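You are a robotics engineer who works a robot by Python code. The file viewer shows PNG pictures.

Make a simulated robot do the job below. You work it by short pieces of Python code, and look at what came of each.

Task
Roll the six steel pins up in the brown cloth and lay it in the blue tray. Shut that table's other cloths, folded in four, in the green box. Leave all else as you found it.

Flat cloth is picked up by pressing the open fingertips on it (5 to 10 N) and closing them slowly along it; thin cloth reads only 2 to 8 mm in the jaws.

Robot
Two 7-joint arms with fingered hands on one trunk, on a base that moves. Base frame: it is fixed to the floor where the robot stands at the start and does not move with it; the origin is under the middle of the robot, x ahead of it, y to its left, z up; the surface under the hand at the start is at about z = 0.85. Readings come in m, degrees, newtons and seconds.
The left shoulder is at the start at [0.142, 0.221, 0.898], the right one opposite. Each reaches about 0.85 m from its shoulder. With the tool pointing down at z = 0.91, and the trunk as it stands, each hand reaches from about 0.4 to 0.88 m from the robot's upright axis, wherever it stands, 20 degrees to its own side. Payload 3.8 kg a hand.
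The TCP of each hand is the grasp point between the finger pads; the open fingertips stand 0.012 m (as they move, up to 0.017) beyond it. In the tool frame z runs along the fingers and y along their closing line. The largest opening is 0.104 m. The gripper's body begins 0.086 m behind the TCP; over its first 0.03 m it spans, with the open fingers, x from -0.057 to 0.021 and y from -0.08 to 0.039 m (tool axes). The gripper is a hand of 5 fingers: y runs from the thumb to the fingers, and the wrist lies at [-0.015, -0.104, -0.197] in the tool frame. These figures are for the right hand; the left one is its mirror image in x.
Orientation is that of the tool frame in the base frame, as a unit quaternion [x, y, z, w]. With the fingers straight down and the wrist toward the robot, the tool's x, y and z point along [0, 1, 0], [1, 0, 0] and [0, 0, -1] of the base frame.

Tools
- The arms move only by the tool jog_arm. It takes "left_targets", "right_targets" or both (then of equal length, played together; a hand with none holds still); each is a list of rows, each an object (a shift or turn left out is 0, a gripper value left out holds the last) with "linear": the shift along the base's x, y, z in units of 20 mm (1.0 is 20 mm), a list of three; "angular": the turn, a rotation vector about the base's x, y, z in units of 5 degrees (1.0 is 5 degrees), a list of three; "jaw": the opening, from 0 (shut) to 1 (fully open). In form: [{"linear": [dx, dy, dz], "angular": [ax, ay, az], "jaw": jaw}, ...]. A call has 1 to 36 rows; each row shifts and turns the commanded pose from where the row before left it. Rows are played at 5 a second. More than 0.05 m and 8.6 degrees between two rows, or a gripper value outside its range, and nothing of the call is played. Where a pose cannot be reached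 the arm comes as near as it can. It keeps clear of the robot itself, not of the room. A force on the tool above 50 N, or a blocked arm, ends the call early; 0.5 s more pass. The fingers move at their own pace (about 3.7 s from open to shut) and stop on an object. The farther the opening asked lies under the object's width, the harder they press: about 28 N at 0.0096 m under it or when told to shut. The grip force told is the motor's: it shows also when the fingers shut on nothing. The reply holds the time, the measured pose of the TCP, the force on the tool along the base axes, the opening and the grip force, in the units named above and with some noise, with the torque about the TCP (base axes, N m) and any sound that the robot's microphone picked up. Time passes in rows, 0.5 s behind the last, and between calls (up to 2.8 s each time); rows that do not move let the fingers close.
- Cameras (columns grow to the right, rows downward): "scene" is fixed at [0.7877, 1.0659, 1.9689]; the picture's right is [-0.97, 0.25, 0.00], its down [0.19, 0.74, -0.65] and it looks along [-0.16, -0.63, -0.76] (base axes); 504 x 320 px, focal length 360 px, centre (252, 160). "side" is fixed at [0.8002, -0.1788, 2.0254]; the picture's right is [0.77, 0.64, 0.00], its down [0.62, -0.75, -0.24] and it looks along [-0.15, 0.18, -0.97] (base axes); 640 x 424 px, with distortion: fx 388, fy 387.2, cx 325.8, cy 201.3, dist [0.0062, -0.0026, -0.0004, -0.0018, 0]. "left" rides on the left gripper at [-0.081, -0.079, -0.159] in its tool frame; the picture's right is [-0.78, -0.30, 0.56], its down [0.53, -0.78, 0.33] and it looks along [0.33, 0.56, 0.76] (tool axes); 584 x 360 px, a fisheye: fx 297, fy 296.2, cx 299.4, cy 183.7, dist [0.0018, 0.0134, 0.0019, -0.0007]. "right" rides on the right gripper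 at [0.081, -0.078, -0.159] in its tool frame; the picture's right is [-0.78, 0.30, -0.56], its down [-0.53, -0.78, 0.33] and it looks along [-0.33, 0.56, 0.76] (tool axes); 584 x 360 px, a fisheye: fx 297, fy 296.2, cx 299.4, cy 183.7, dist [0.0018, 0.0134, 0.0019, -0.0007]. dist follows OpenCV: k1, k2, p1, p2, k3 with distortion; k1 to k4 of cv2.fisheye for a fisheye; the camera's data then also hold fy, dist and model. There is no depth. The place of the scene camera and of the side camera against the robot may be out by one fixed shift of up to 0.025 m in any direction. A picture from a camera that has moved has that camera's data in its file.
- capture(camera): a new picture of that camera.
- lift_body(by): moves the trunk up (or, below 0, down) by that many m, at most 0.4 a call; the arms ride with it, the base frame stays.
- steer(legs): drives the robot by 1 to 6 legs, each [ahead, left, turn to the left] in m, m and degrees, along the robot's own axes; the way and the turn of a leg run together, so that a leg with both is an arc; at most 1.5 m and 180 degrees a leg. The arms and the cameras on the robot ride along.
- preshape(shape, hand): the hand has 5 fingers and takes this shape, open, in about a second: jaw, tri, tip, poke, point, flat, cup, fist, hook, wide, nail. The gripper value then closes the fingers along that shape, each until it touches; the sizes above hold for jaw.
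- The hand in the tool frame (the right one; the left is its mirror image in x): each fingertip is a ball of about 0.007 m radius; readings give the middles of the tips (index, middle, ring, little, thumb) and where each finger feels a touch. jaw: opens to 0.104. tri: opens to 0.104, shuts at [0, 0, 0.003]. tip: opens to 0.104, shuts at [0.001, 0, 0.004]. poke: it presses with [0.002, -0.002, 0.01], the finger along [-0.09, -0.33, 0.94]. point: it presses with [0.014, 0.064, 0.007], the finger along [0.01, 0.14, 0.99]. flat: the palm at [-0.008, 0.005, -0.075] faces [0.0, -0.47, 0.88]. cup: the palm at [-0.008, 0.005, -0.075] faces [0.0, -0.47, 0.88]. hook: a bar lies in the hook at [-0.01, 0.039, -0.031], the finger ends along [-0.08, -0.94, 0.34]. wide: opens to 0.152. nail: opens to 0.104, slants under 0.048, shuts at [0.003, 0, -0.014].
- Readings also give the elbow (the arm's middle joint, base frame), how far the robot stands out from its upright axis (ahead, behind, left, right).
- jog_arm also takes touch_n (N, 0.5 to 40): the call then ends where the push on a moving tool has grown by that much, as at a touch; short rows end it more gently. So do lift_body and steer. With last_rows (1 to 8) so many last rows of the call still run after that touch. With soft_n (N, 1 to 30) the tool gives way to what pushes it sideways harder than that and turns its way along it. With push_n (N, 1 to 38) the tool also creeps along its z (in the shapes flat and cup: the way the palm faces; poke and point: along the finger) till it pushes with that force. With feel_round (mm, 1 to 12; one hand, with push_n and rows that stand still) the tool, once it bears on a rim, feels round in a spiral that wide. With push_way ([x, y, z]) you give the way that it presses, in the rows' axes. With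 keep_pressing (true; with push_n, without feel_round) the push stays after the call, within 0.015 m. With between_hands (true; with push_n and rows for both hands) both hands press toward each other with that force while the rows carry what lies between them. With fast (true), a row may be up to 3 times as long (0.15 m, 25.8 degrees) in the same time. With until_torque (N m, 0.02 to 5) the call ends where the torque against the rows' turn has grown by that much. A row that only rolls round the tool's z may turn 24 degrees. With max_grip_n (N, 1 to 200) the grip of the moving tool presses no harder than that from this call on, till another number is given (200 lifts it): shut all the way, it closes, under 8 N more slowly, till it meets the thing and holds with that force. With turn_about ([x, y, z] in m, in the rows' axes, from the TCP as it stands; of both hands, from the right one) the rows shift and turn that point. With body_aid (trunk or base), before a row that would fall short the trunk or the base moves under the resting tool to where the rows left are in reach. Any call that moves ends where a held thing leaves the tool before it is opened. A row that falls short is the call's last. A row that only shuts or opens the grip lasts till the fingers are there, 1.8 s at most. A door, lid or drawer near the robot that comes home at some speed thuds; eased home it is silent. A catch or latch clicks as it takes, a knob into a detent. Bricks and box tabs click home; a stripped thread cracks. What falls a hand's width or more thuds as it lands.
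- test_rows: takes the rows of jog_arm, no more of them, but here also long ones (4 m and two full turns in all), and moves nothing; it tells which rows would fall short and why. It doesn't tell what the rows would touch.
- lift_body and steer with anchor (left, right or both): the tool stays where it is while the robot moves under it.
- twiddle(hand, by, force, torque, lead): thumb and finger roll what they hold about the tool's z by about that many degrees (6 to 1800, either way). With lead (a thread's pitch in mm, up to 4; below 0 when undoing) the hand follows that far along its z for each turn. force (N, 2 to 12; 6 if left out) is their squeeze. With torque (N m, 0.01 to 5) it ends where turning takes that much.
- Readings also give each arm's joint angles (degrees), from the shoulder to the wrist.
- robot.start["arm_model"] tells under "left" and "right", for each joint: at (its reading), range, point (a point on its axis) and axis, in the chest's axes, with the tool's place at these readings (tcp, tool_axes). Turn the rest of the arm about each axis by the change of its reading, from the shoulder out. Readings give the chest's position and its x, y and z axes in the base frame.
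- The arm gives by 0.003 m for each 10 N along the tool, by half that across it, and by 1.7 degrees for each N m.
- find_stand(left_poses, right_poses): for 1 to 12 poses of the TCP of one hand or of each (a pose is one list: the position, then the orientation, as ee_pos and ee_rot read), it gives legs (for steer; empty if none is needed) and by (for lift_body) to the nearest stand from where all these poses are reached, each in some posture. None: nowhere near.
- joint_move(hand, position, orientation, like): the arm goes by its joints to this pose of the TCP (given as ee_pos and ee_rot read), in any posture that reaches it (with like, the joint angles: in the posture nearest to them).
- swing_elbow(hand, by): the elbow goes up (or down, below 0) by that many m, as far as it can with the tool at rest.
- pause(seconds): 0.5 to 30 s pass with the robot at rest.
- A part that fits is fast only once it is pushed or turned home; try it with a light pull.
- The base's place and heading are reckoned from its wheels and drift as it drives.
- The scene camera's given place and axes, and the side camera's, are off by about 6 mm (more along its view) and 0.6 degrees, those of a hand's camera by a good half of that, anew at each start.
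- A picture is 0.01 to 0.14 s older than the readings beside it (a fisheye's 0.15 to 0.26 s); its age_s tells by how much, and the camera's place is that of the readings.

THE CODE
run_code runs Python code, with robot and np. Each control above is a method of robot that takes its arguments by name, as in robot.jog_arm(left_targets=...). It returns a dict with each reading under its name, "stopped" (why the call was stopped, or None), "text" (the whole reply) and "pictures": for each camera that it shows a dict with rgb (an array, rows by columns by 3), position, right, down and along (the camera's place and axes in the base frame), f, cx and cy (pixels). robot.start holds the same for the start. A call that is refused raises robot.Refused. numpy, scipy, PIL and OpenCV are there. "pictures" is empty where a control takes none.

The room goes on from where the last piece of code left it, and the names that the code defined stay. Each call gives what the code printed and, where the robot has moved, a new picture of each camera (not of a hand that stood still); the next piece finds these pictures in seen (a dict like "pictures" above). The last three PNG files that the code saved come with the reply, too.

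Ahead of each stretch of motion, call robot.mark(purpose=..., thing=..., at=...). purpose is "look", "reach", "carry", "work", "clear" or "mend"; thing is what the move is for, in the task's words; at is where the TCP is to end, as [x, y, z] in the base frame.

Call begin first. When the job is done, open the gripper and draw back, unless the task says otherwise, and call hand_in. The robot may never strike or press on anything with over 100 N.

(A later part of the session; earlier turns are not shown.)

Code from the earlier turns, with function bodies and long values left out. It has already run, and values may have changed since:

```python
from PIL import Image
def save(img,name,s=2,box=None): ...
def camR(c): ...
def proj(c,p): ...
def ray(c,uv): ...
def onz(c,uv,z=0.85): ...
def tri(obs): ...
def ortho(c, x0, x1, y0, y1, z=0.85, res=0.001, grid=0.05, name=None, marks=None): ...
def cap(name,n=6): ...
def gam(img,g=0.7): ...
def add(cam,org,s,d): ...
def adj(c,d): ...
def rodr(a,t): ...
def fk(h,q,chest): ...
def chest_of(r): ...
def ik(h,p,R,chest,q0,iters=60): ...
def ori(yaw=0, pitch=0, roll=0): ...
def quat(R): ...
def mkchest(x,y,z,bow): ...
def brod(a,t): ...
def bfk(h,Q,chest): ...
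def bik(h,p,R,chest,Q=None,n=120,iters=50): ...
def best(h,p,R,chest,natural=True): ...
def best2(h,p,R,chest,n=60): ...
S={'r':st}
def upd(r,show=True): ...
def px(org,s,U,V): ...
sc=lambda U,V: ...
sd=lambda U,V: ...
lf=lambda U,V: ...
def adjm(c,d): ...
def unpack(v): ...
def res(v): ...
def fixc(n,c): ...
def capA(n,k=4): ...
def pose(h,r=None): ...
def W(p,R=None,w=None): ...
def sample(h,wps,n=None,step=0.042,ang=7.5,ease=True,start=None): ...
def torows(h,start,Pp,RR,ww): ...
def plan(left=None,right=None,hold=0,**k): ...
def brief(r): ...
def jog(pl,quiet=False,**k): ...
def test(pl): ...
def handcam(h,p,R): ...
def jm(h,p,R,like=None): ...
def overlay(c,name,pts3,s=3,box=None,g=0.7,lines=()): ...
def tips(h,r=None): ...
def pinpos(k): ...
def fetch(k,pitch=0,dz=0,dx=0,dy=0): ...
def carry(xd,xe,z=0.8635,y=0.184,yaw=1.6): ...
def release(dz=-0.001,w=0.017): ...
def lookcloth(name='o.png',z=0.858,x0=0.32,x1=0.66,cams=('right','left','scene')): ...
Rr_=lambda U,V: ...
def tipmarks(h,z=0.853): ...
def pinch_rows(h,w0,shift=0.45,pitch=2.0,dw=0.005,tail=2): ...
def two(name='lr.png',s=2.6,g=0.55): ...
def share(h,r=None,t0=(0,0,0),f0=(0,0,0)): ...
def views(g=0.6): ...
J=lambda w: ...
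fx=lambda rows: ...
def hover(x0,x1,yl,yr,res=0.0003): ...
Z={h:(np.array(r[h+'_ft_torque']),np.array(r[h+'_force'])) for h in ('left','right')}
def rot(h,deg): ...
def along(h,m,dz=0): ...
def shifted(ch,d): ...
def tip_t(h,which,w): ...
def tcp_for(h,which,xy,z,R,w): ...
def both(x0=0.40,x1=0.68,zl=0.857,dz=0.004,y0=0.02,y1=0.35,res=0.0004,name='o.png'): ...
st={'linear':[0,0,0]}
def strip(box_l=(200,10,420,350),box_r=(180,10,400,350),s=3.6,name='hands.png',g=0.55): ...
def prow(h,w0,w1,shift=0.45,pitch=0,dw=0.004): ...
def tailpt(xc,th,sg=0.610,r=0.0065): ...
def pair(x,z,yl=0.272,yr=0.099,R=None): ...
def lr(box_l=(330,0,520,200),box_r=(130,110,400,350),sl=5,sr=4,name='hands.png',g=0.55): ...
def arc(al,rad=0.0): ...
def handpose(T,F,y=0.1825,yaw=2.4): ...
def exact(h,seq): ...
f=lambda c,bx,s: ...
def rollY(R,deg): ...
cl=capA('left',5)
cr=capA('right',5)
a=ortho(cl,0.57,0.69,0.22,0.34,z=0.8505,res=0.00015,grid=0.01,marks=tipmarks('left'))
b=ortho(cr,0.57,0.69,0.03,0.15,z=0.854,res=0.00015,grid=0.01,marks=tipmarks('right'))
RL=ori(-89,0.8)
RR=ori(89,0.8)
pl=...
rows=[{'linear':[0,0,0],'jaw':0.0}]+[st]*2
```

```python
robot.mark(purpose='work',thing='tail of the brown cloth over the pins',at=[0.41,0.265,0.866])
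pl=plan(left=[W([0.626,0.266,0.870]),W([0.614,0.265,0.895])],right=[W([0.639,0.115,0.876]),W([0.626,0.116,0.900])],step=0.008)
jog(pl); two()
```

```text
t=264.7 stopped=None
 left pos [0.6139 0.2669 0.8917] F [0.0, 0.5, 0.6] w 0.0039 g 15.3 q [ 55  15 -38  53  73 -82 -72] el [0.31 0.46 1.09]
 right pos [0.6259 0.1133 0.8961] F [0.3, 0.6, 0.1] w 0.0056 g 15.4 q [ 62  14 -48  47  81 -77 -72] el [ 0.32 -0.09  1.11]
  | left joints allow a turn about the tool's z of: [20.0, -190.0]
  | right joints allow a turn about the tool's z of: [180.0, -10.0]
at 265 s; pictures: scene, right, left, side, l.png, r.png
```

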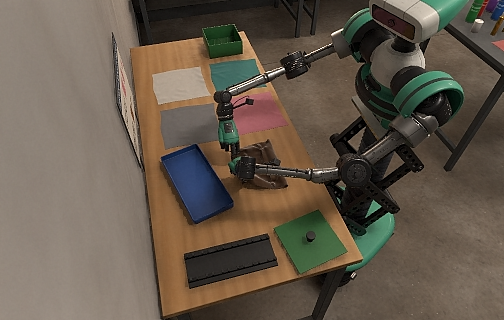

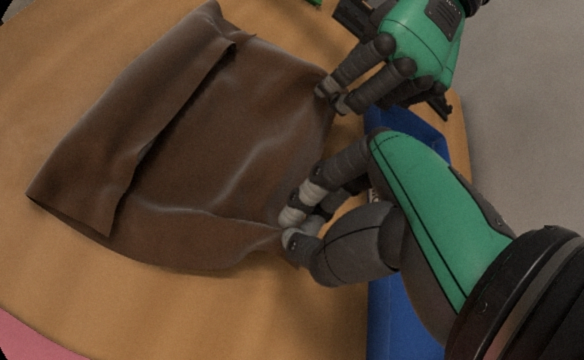

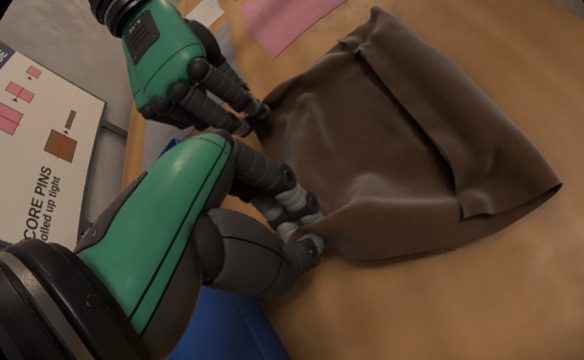

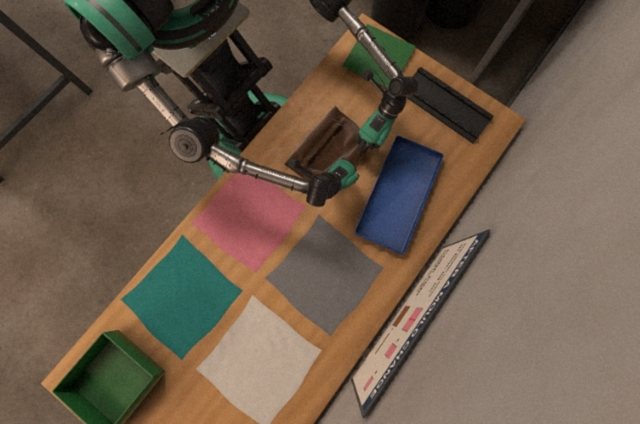

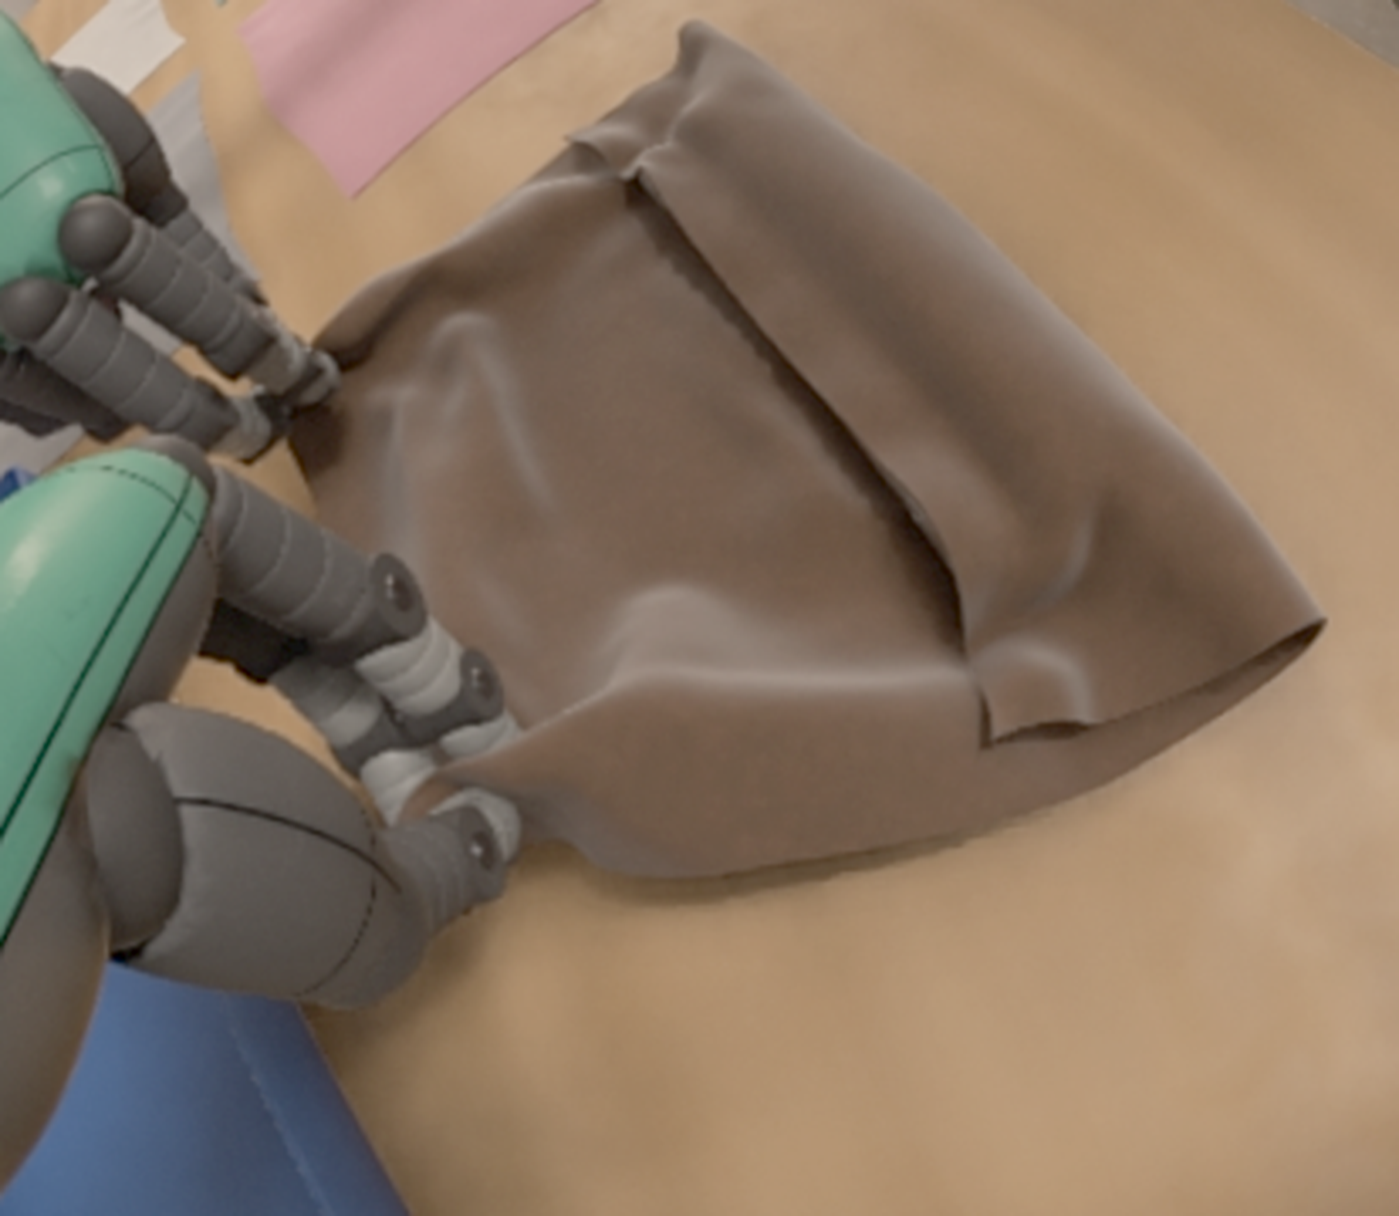

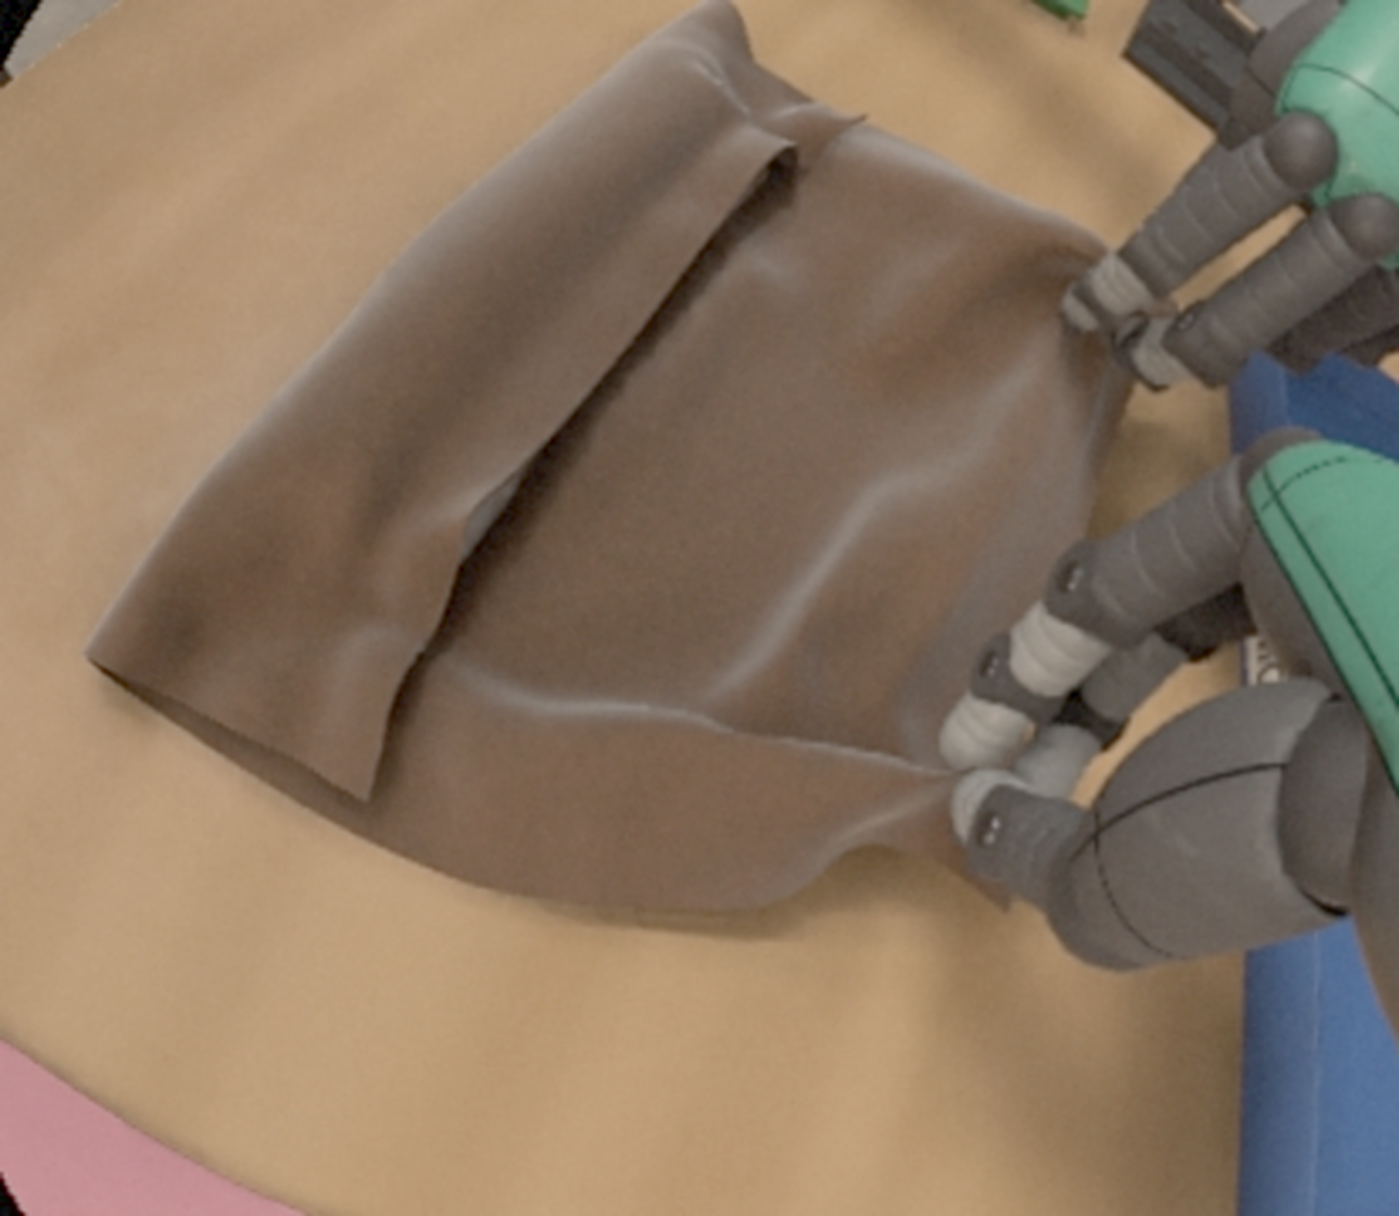

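```python
def arc(px,pz,R,a): return px+R*np.cos(np.radians(a)), pz+R*np.sin(np.radians(a))
L=[];Rr=[]
for a in (30,50,70,90,108,122):
    k=1.0 if a<=90 else (0.98 if a<115 else 0.955)
    x,z=arc(0.498,0.862,0.124*k,a); L.append(W([x,0.266,z]))
    x,z=arc(0.502,0.866,0.132*k,a); Rr.append(W([x,0.114,z]))
print([w['p'].round(3) for w in L])
pl=plan(left=L,right=Rr,step=0.016); test(pl); jog(pl); two(); 
```

```text
[array([0.605, 0.266, 0.924]), array([0.578, 0.266, 0.957]), array([0.54 , 0.266, 0.979]), array([0.498, 0.266, 0.986]), array([0.46 , 0.266, 0.978]), array([0.435, 0.266, 0.962])]
every row is in reach
left fingertips at the last pose, as now bent (base frame): [[0.426, 0.257, 0.958], [0.444, 0.259, 0.959], [0.46, 0.27, 1.027], [0.472, 0.272, 1.032], [0.434, 0.27, 0.961]]
right fingertips at the last pose, as now bent (base frame): [[0.427, 0.125, 0.969], [0.444, 0.123, 0.97], [0.46, 0.11, 1.038], [0.472, 0.109, 1.043], [0.434, 0.112, 0.972]]
t=268.5 stopped=None
 left pos [0.4354 0.2656 0.9626] F [0.3, -0.2, -0.3] w 0.0039 g 15.1 q [ 32  37 -32 113  76 -86 -42] el [0.21 0.56 1.05]
 right pos [0.4349 0.1145 0.973 ] F [0.3, 0.4, 0.0] w 0.0056 g 15.3 q [ 42  42 -44 113  81 -79 -37] el [ 0.23 -0.22  1.08]
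  | left joints allow a turn about the tool's z of: [160.0, -110.0]
  | right joints allow a turn about the tool's z of: [110.0, -160.0]
at 269 s; pictures: scene, right, left, side, l.png, r.png
```

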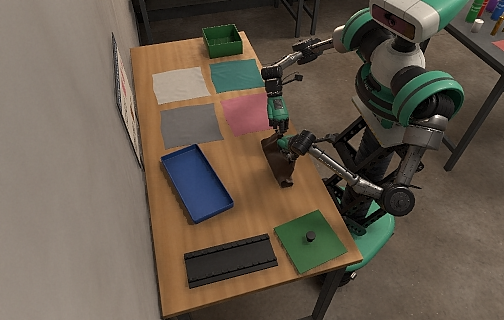

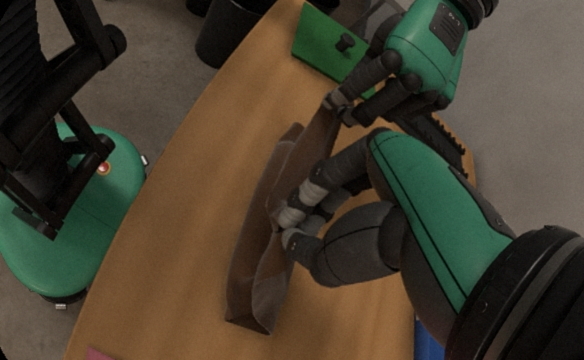

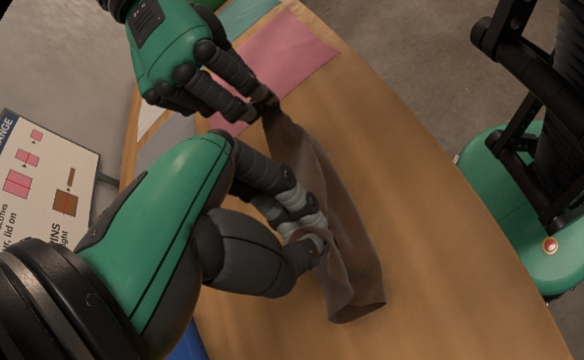

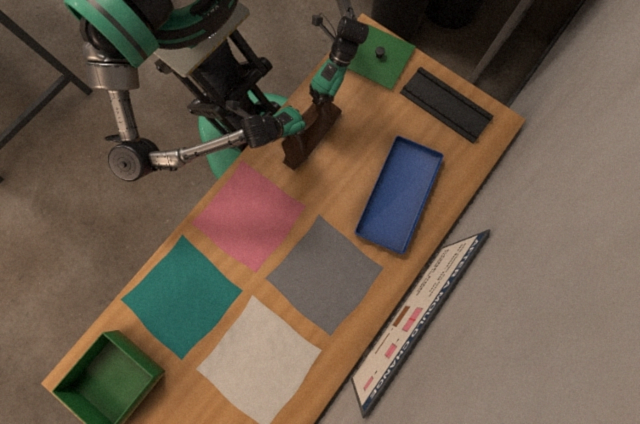

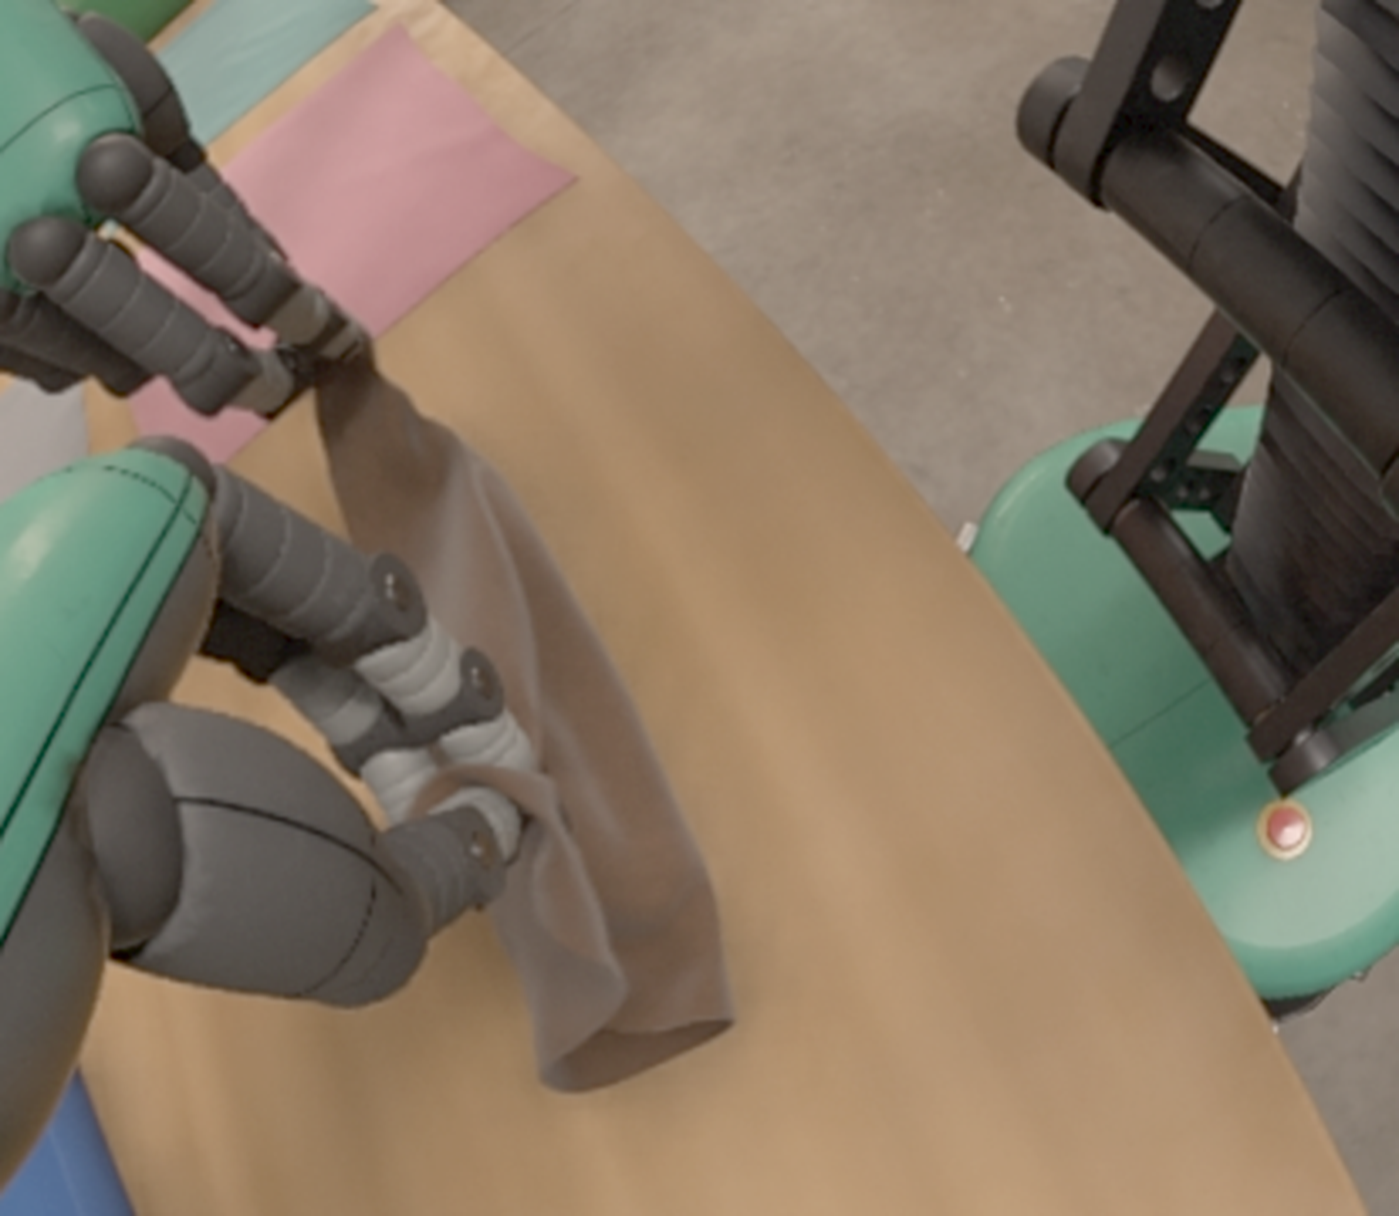

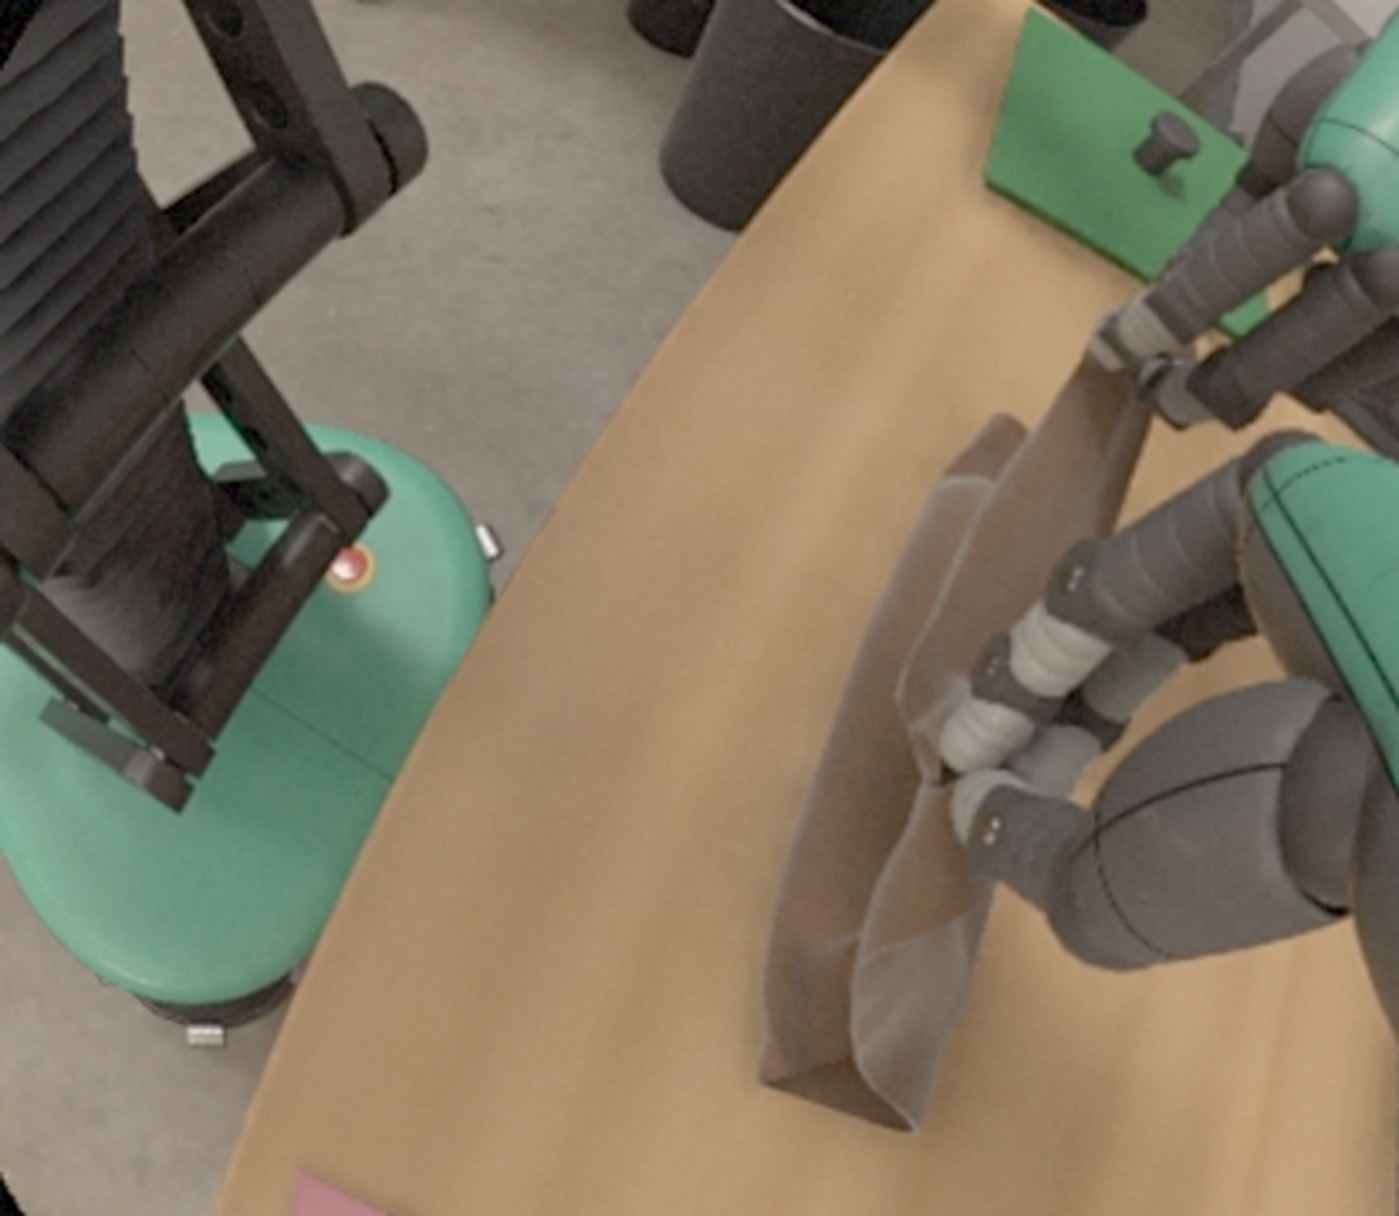

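```python
L=[W([0.416,0.266,0.942]),W([0.404,0.266,0.915]),W([0.400,0.266,0.890])]
Rr=[W([0.414,0.114,0.950]),W([0.401,0.114,0.921]),W([0.396,0.114,0.894])]
pl=plan(left=L,right=Rr,step=0.012,hold=2); jog(pl); two(); views()
```

```text
t=271.7 stopped=None
 left pos [0.3996 0.2663 0.8898] F [0.2, -0.2, 0.6] w 0.0039 g 15.4 q [ 20  40 -34 116  71 -77 -46] el [0.16 0.58 1.03]
 right pos [0.3959 0.1144 0.8941] F [0.5, 0.3, 0.3] w 0.0056 g 15.0 q [ 31  45 -47 116  74 -69 -40] el [ 0.19 -0.23  1.06]
  | left_mean force: [0.47, -0.2, 0.73]
  | right_mean force: [0.43, 0.36, 0.18]
  | left joints allow a turn about the tool's z of: [160.0, -140.0]
  | right joints allow a turn about the tool's z of: [140.0, -170.0]
at 272 s; pictures: scene, right, left, side, r.png, fix.png, hands.png
```

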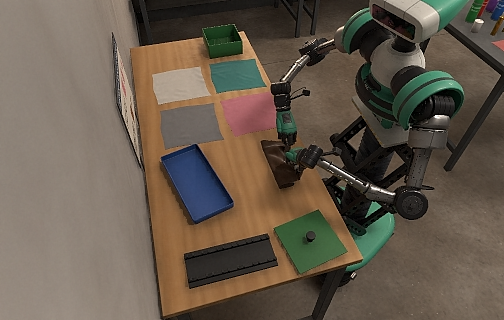

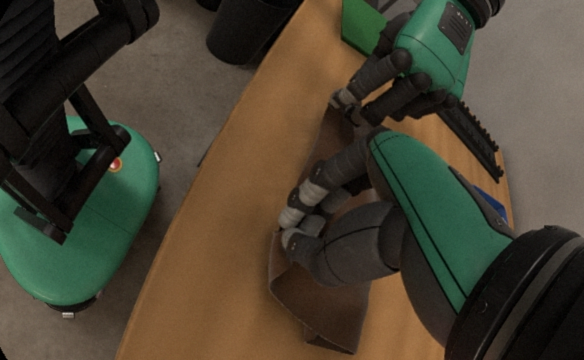

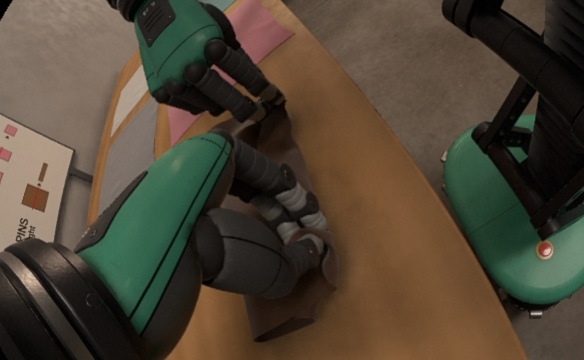

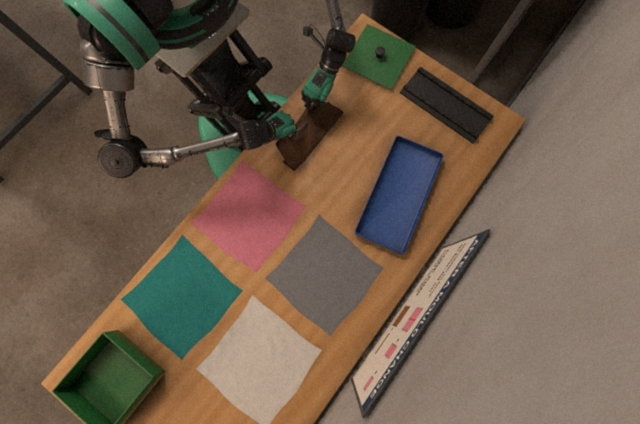

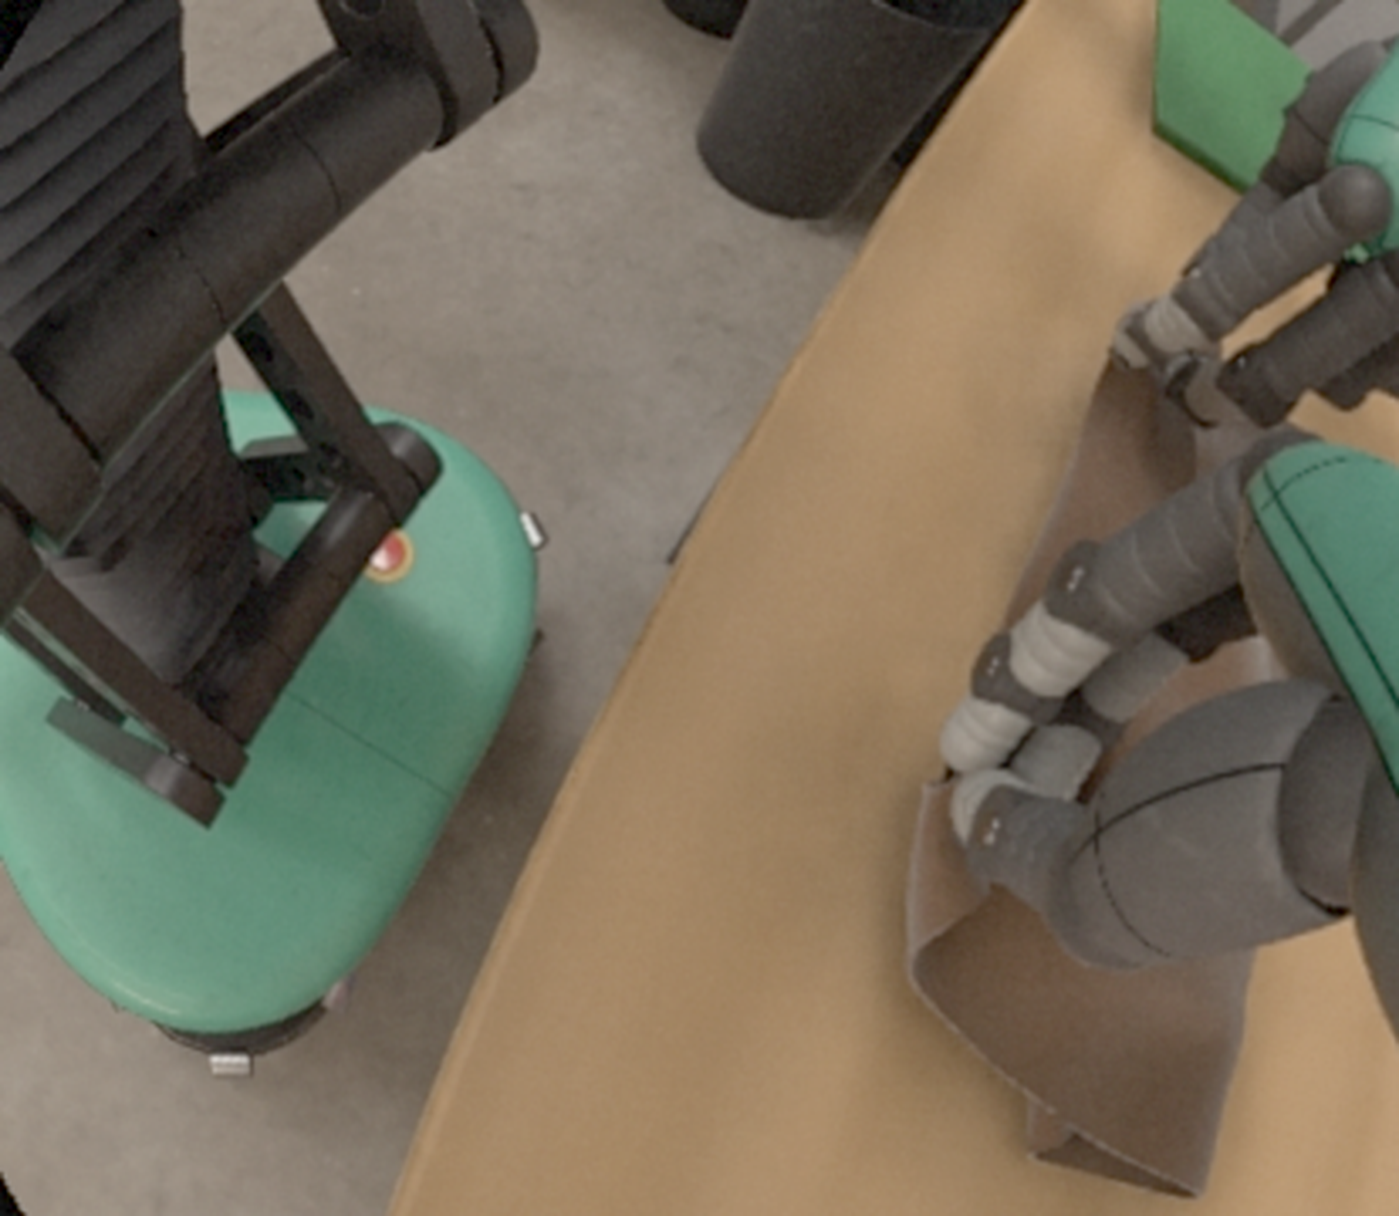

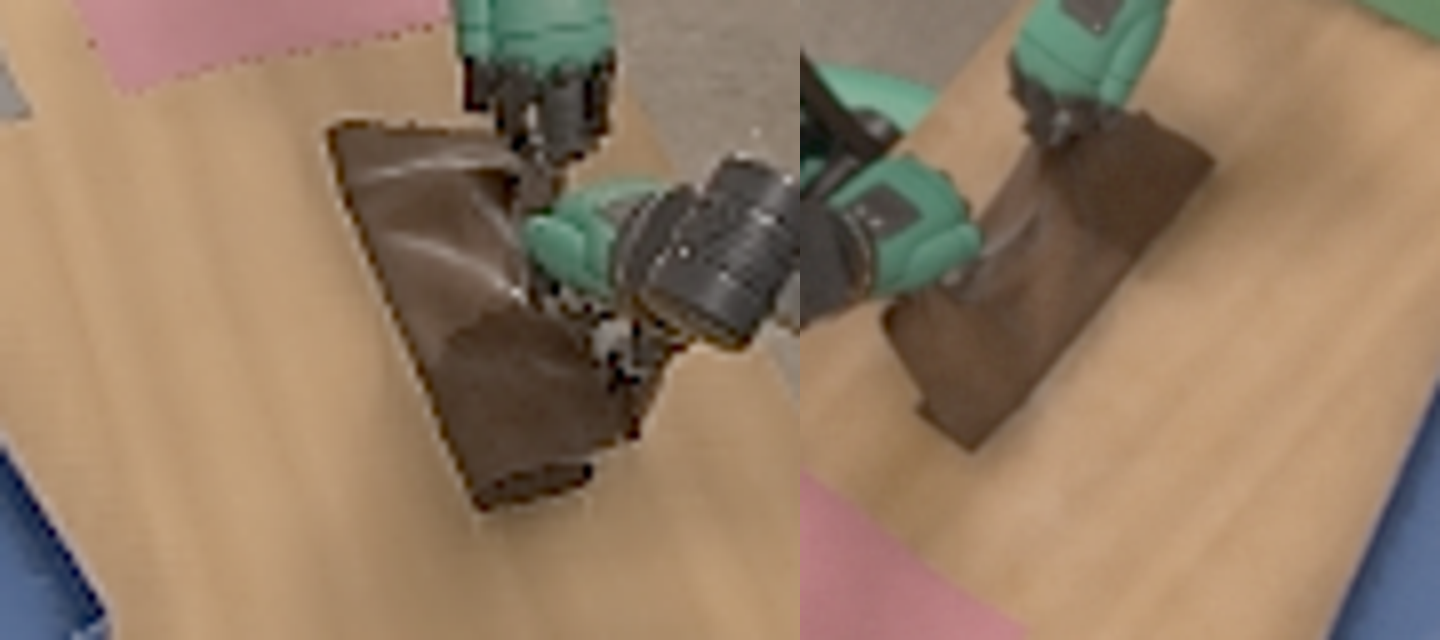

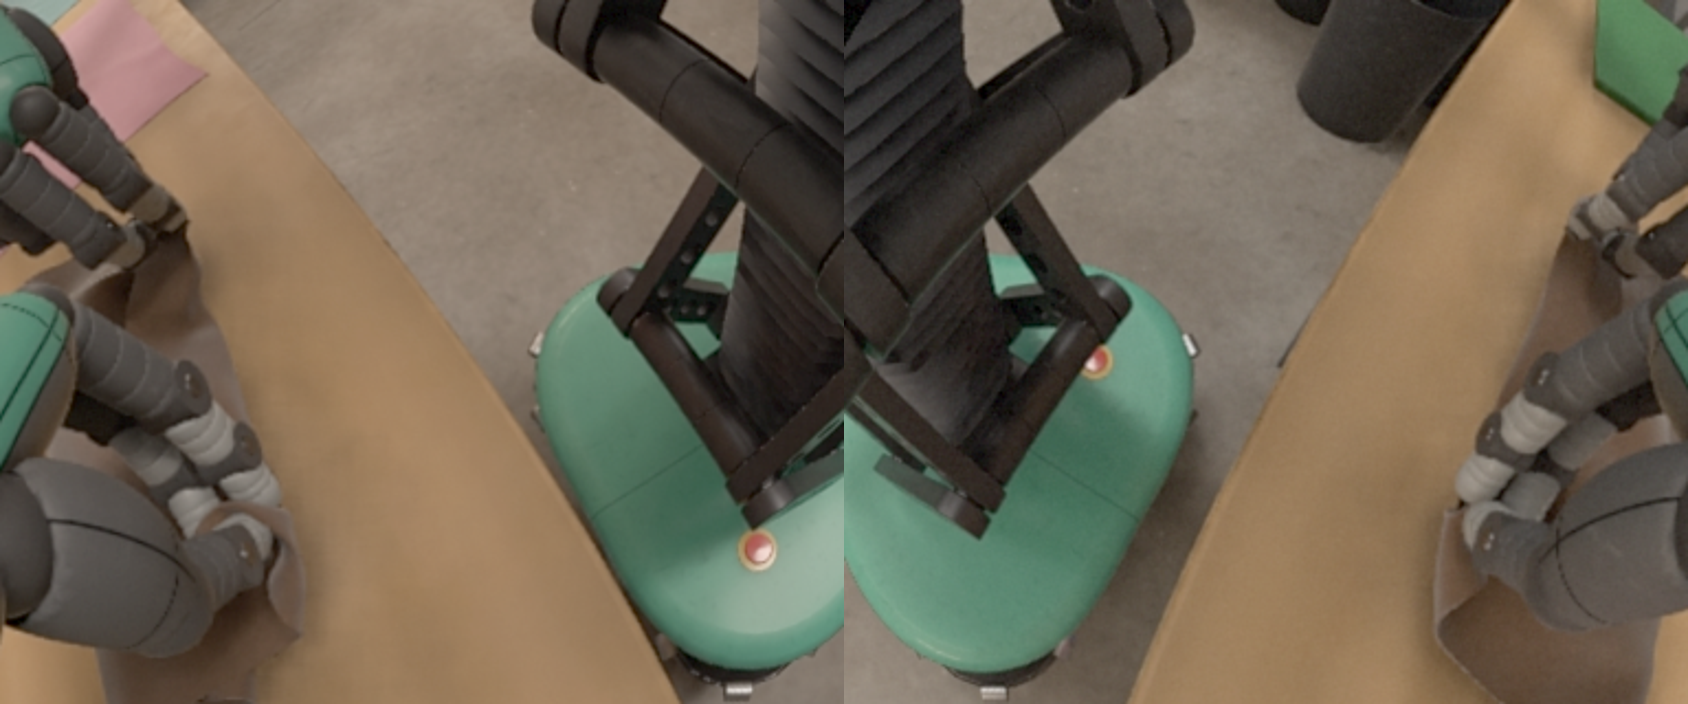

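```python
def fixo(x0=0.34,x1=0.58,y0=0.02,y1=0.36,z=0.86,res=0.0004,marks=None,g=0.6):
    cs_=capA('side',10); cn=capA('scene',10)
    a=ortho(cs_,x0,x1,y0,y1,z=z,res=res,grid=0.02,marks=marks); b=ortho(cn,x0,x1,y0,y1,z=z,res=res,grid=0.02,marks=marks)
    Image.fromarray(gam(np.hstack([a,b]),g)).save('fo.png'); return cs_,cn
fixo(); both(0.34,0.58)
```

```text
at 272 s; pictures: fo.png, o.png
```

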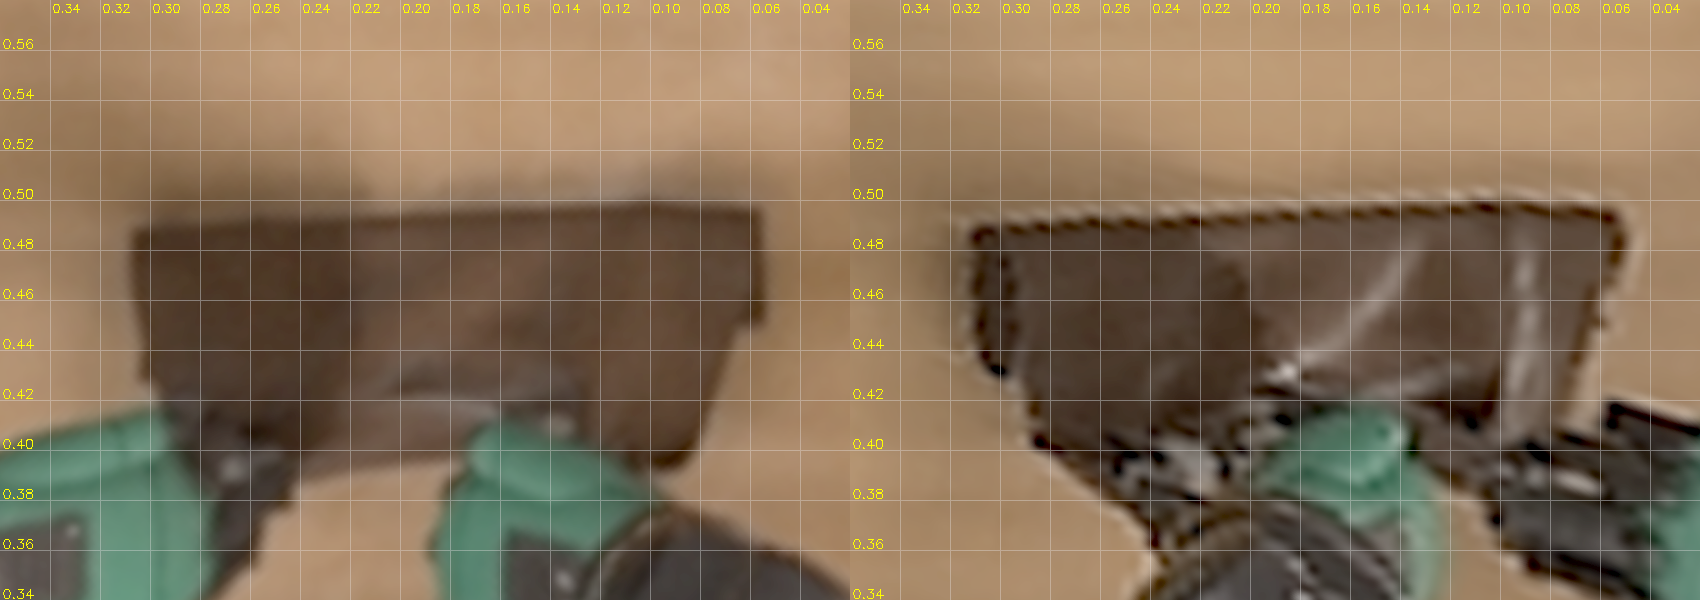

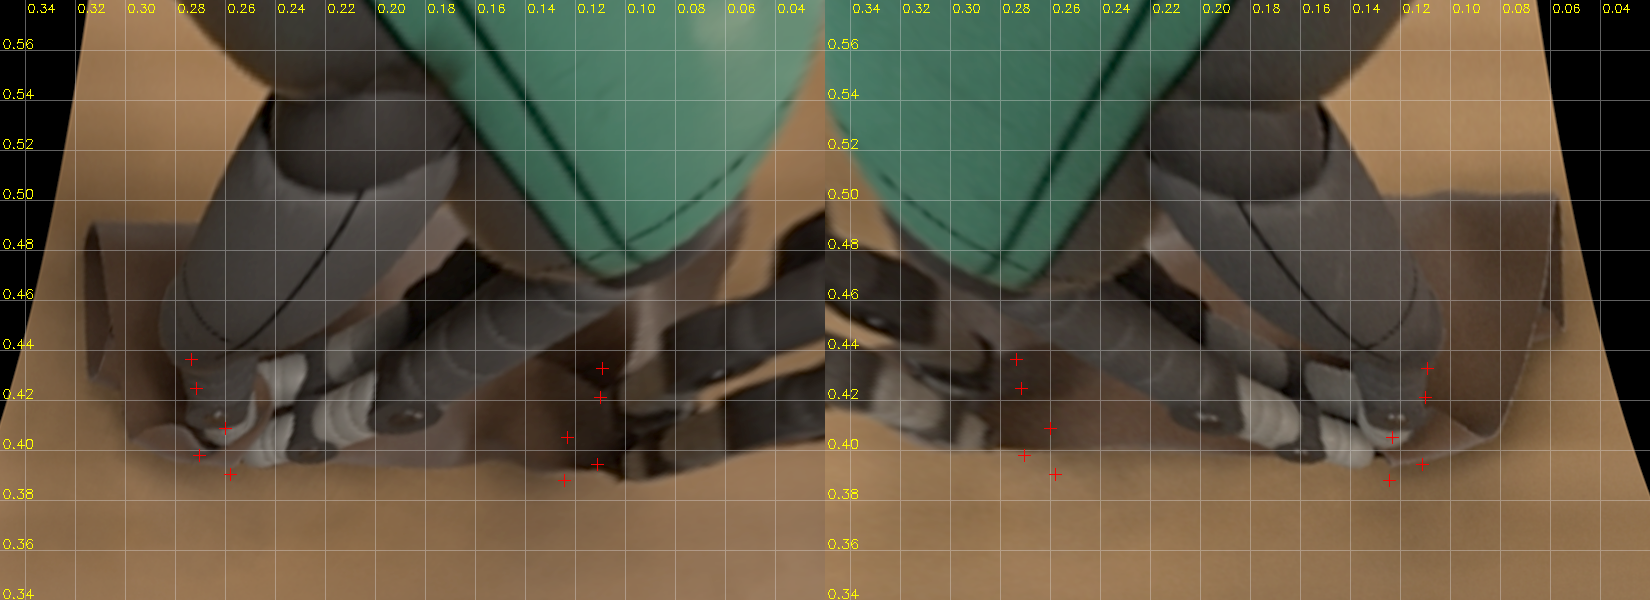

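```python
robot.mark(purpose='clear',thing='tail of the brown cloth',at=[0.365,0.27,0.90])
pl=plan(left=[W([0.402,0.266,0.878]),W([0.403,0.266,0.869])],right=[W([0.397,0.114,0.882]),W([0.398,0.114,0.873])],step=0.008)
for h,sg in (('left',1),('right',-1)):
    rows=pl[h+'_targets']
    rows+=[{'linear':[0,sg*0.1,0],'jaw':J(0.012)},{'linear':[0,sg*0.1,0],'jaw':J(0.018)},{'linear':[0,sg*0.1,0],'jaw':J(0.024)},{'linear':[-0.1,0,0]}]
    rows+=[{'linear':[-0.35,0,0]}]*4+[{'linear':[-0.3,0,0.3]},{'linear':[-0.1,0,0.6]},{'linear':[0,0,0.8]}]
jog(pl); fixo(); both(0.32,0.56)
```

```text
t=275.3 stopped=None
 left pos [0.3648 0.2714 0.9033] F [0.3, 0.1, 0.2] w 0.0244 g 0.1 q [ 15  45 -32 124  71 -76 -42] el [0.14 0.6  1.04]
 right pos [0.3597 0.1077 0.9074] F [0.3, 0.3, -0.3] w 0.0226 g 0.1 q [ 27  51 -46 125  74 -68 -36] el [ 0.17 -0.25  1.07]
  | left joints allow a turn about the tool's z of: [170.0, -140.0]
  | right joints allow a turn about the tool's z of: [130.0, -180.0]
at 275 s; pictures: scene, right, left, side, fo.png, o.png
```

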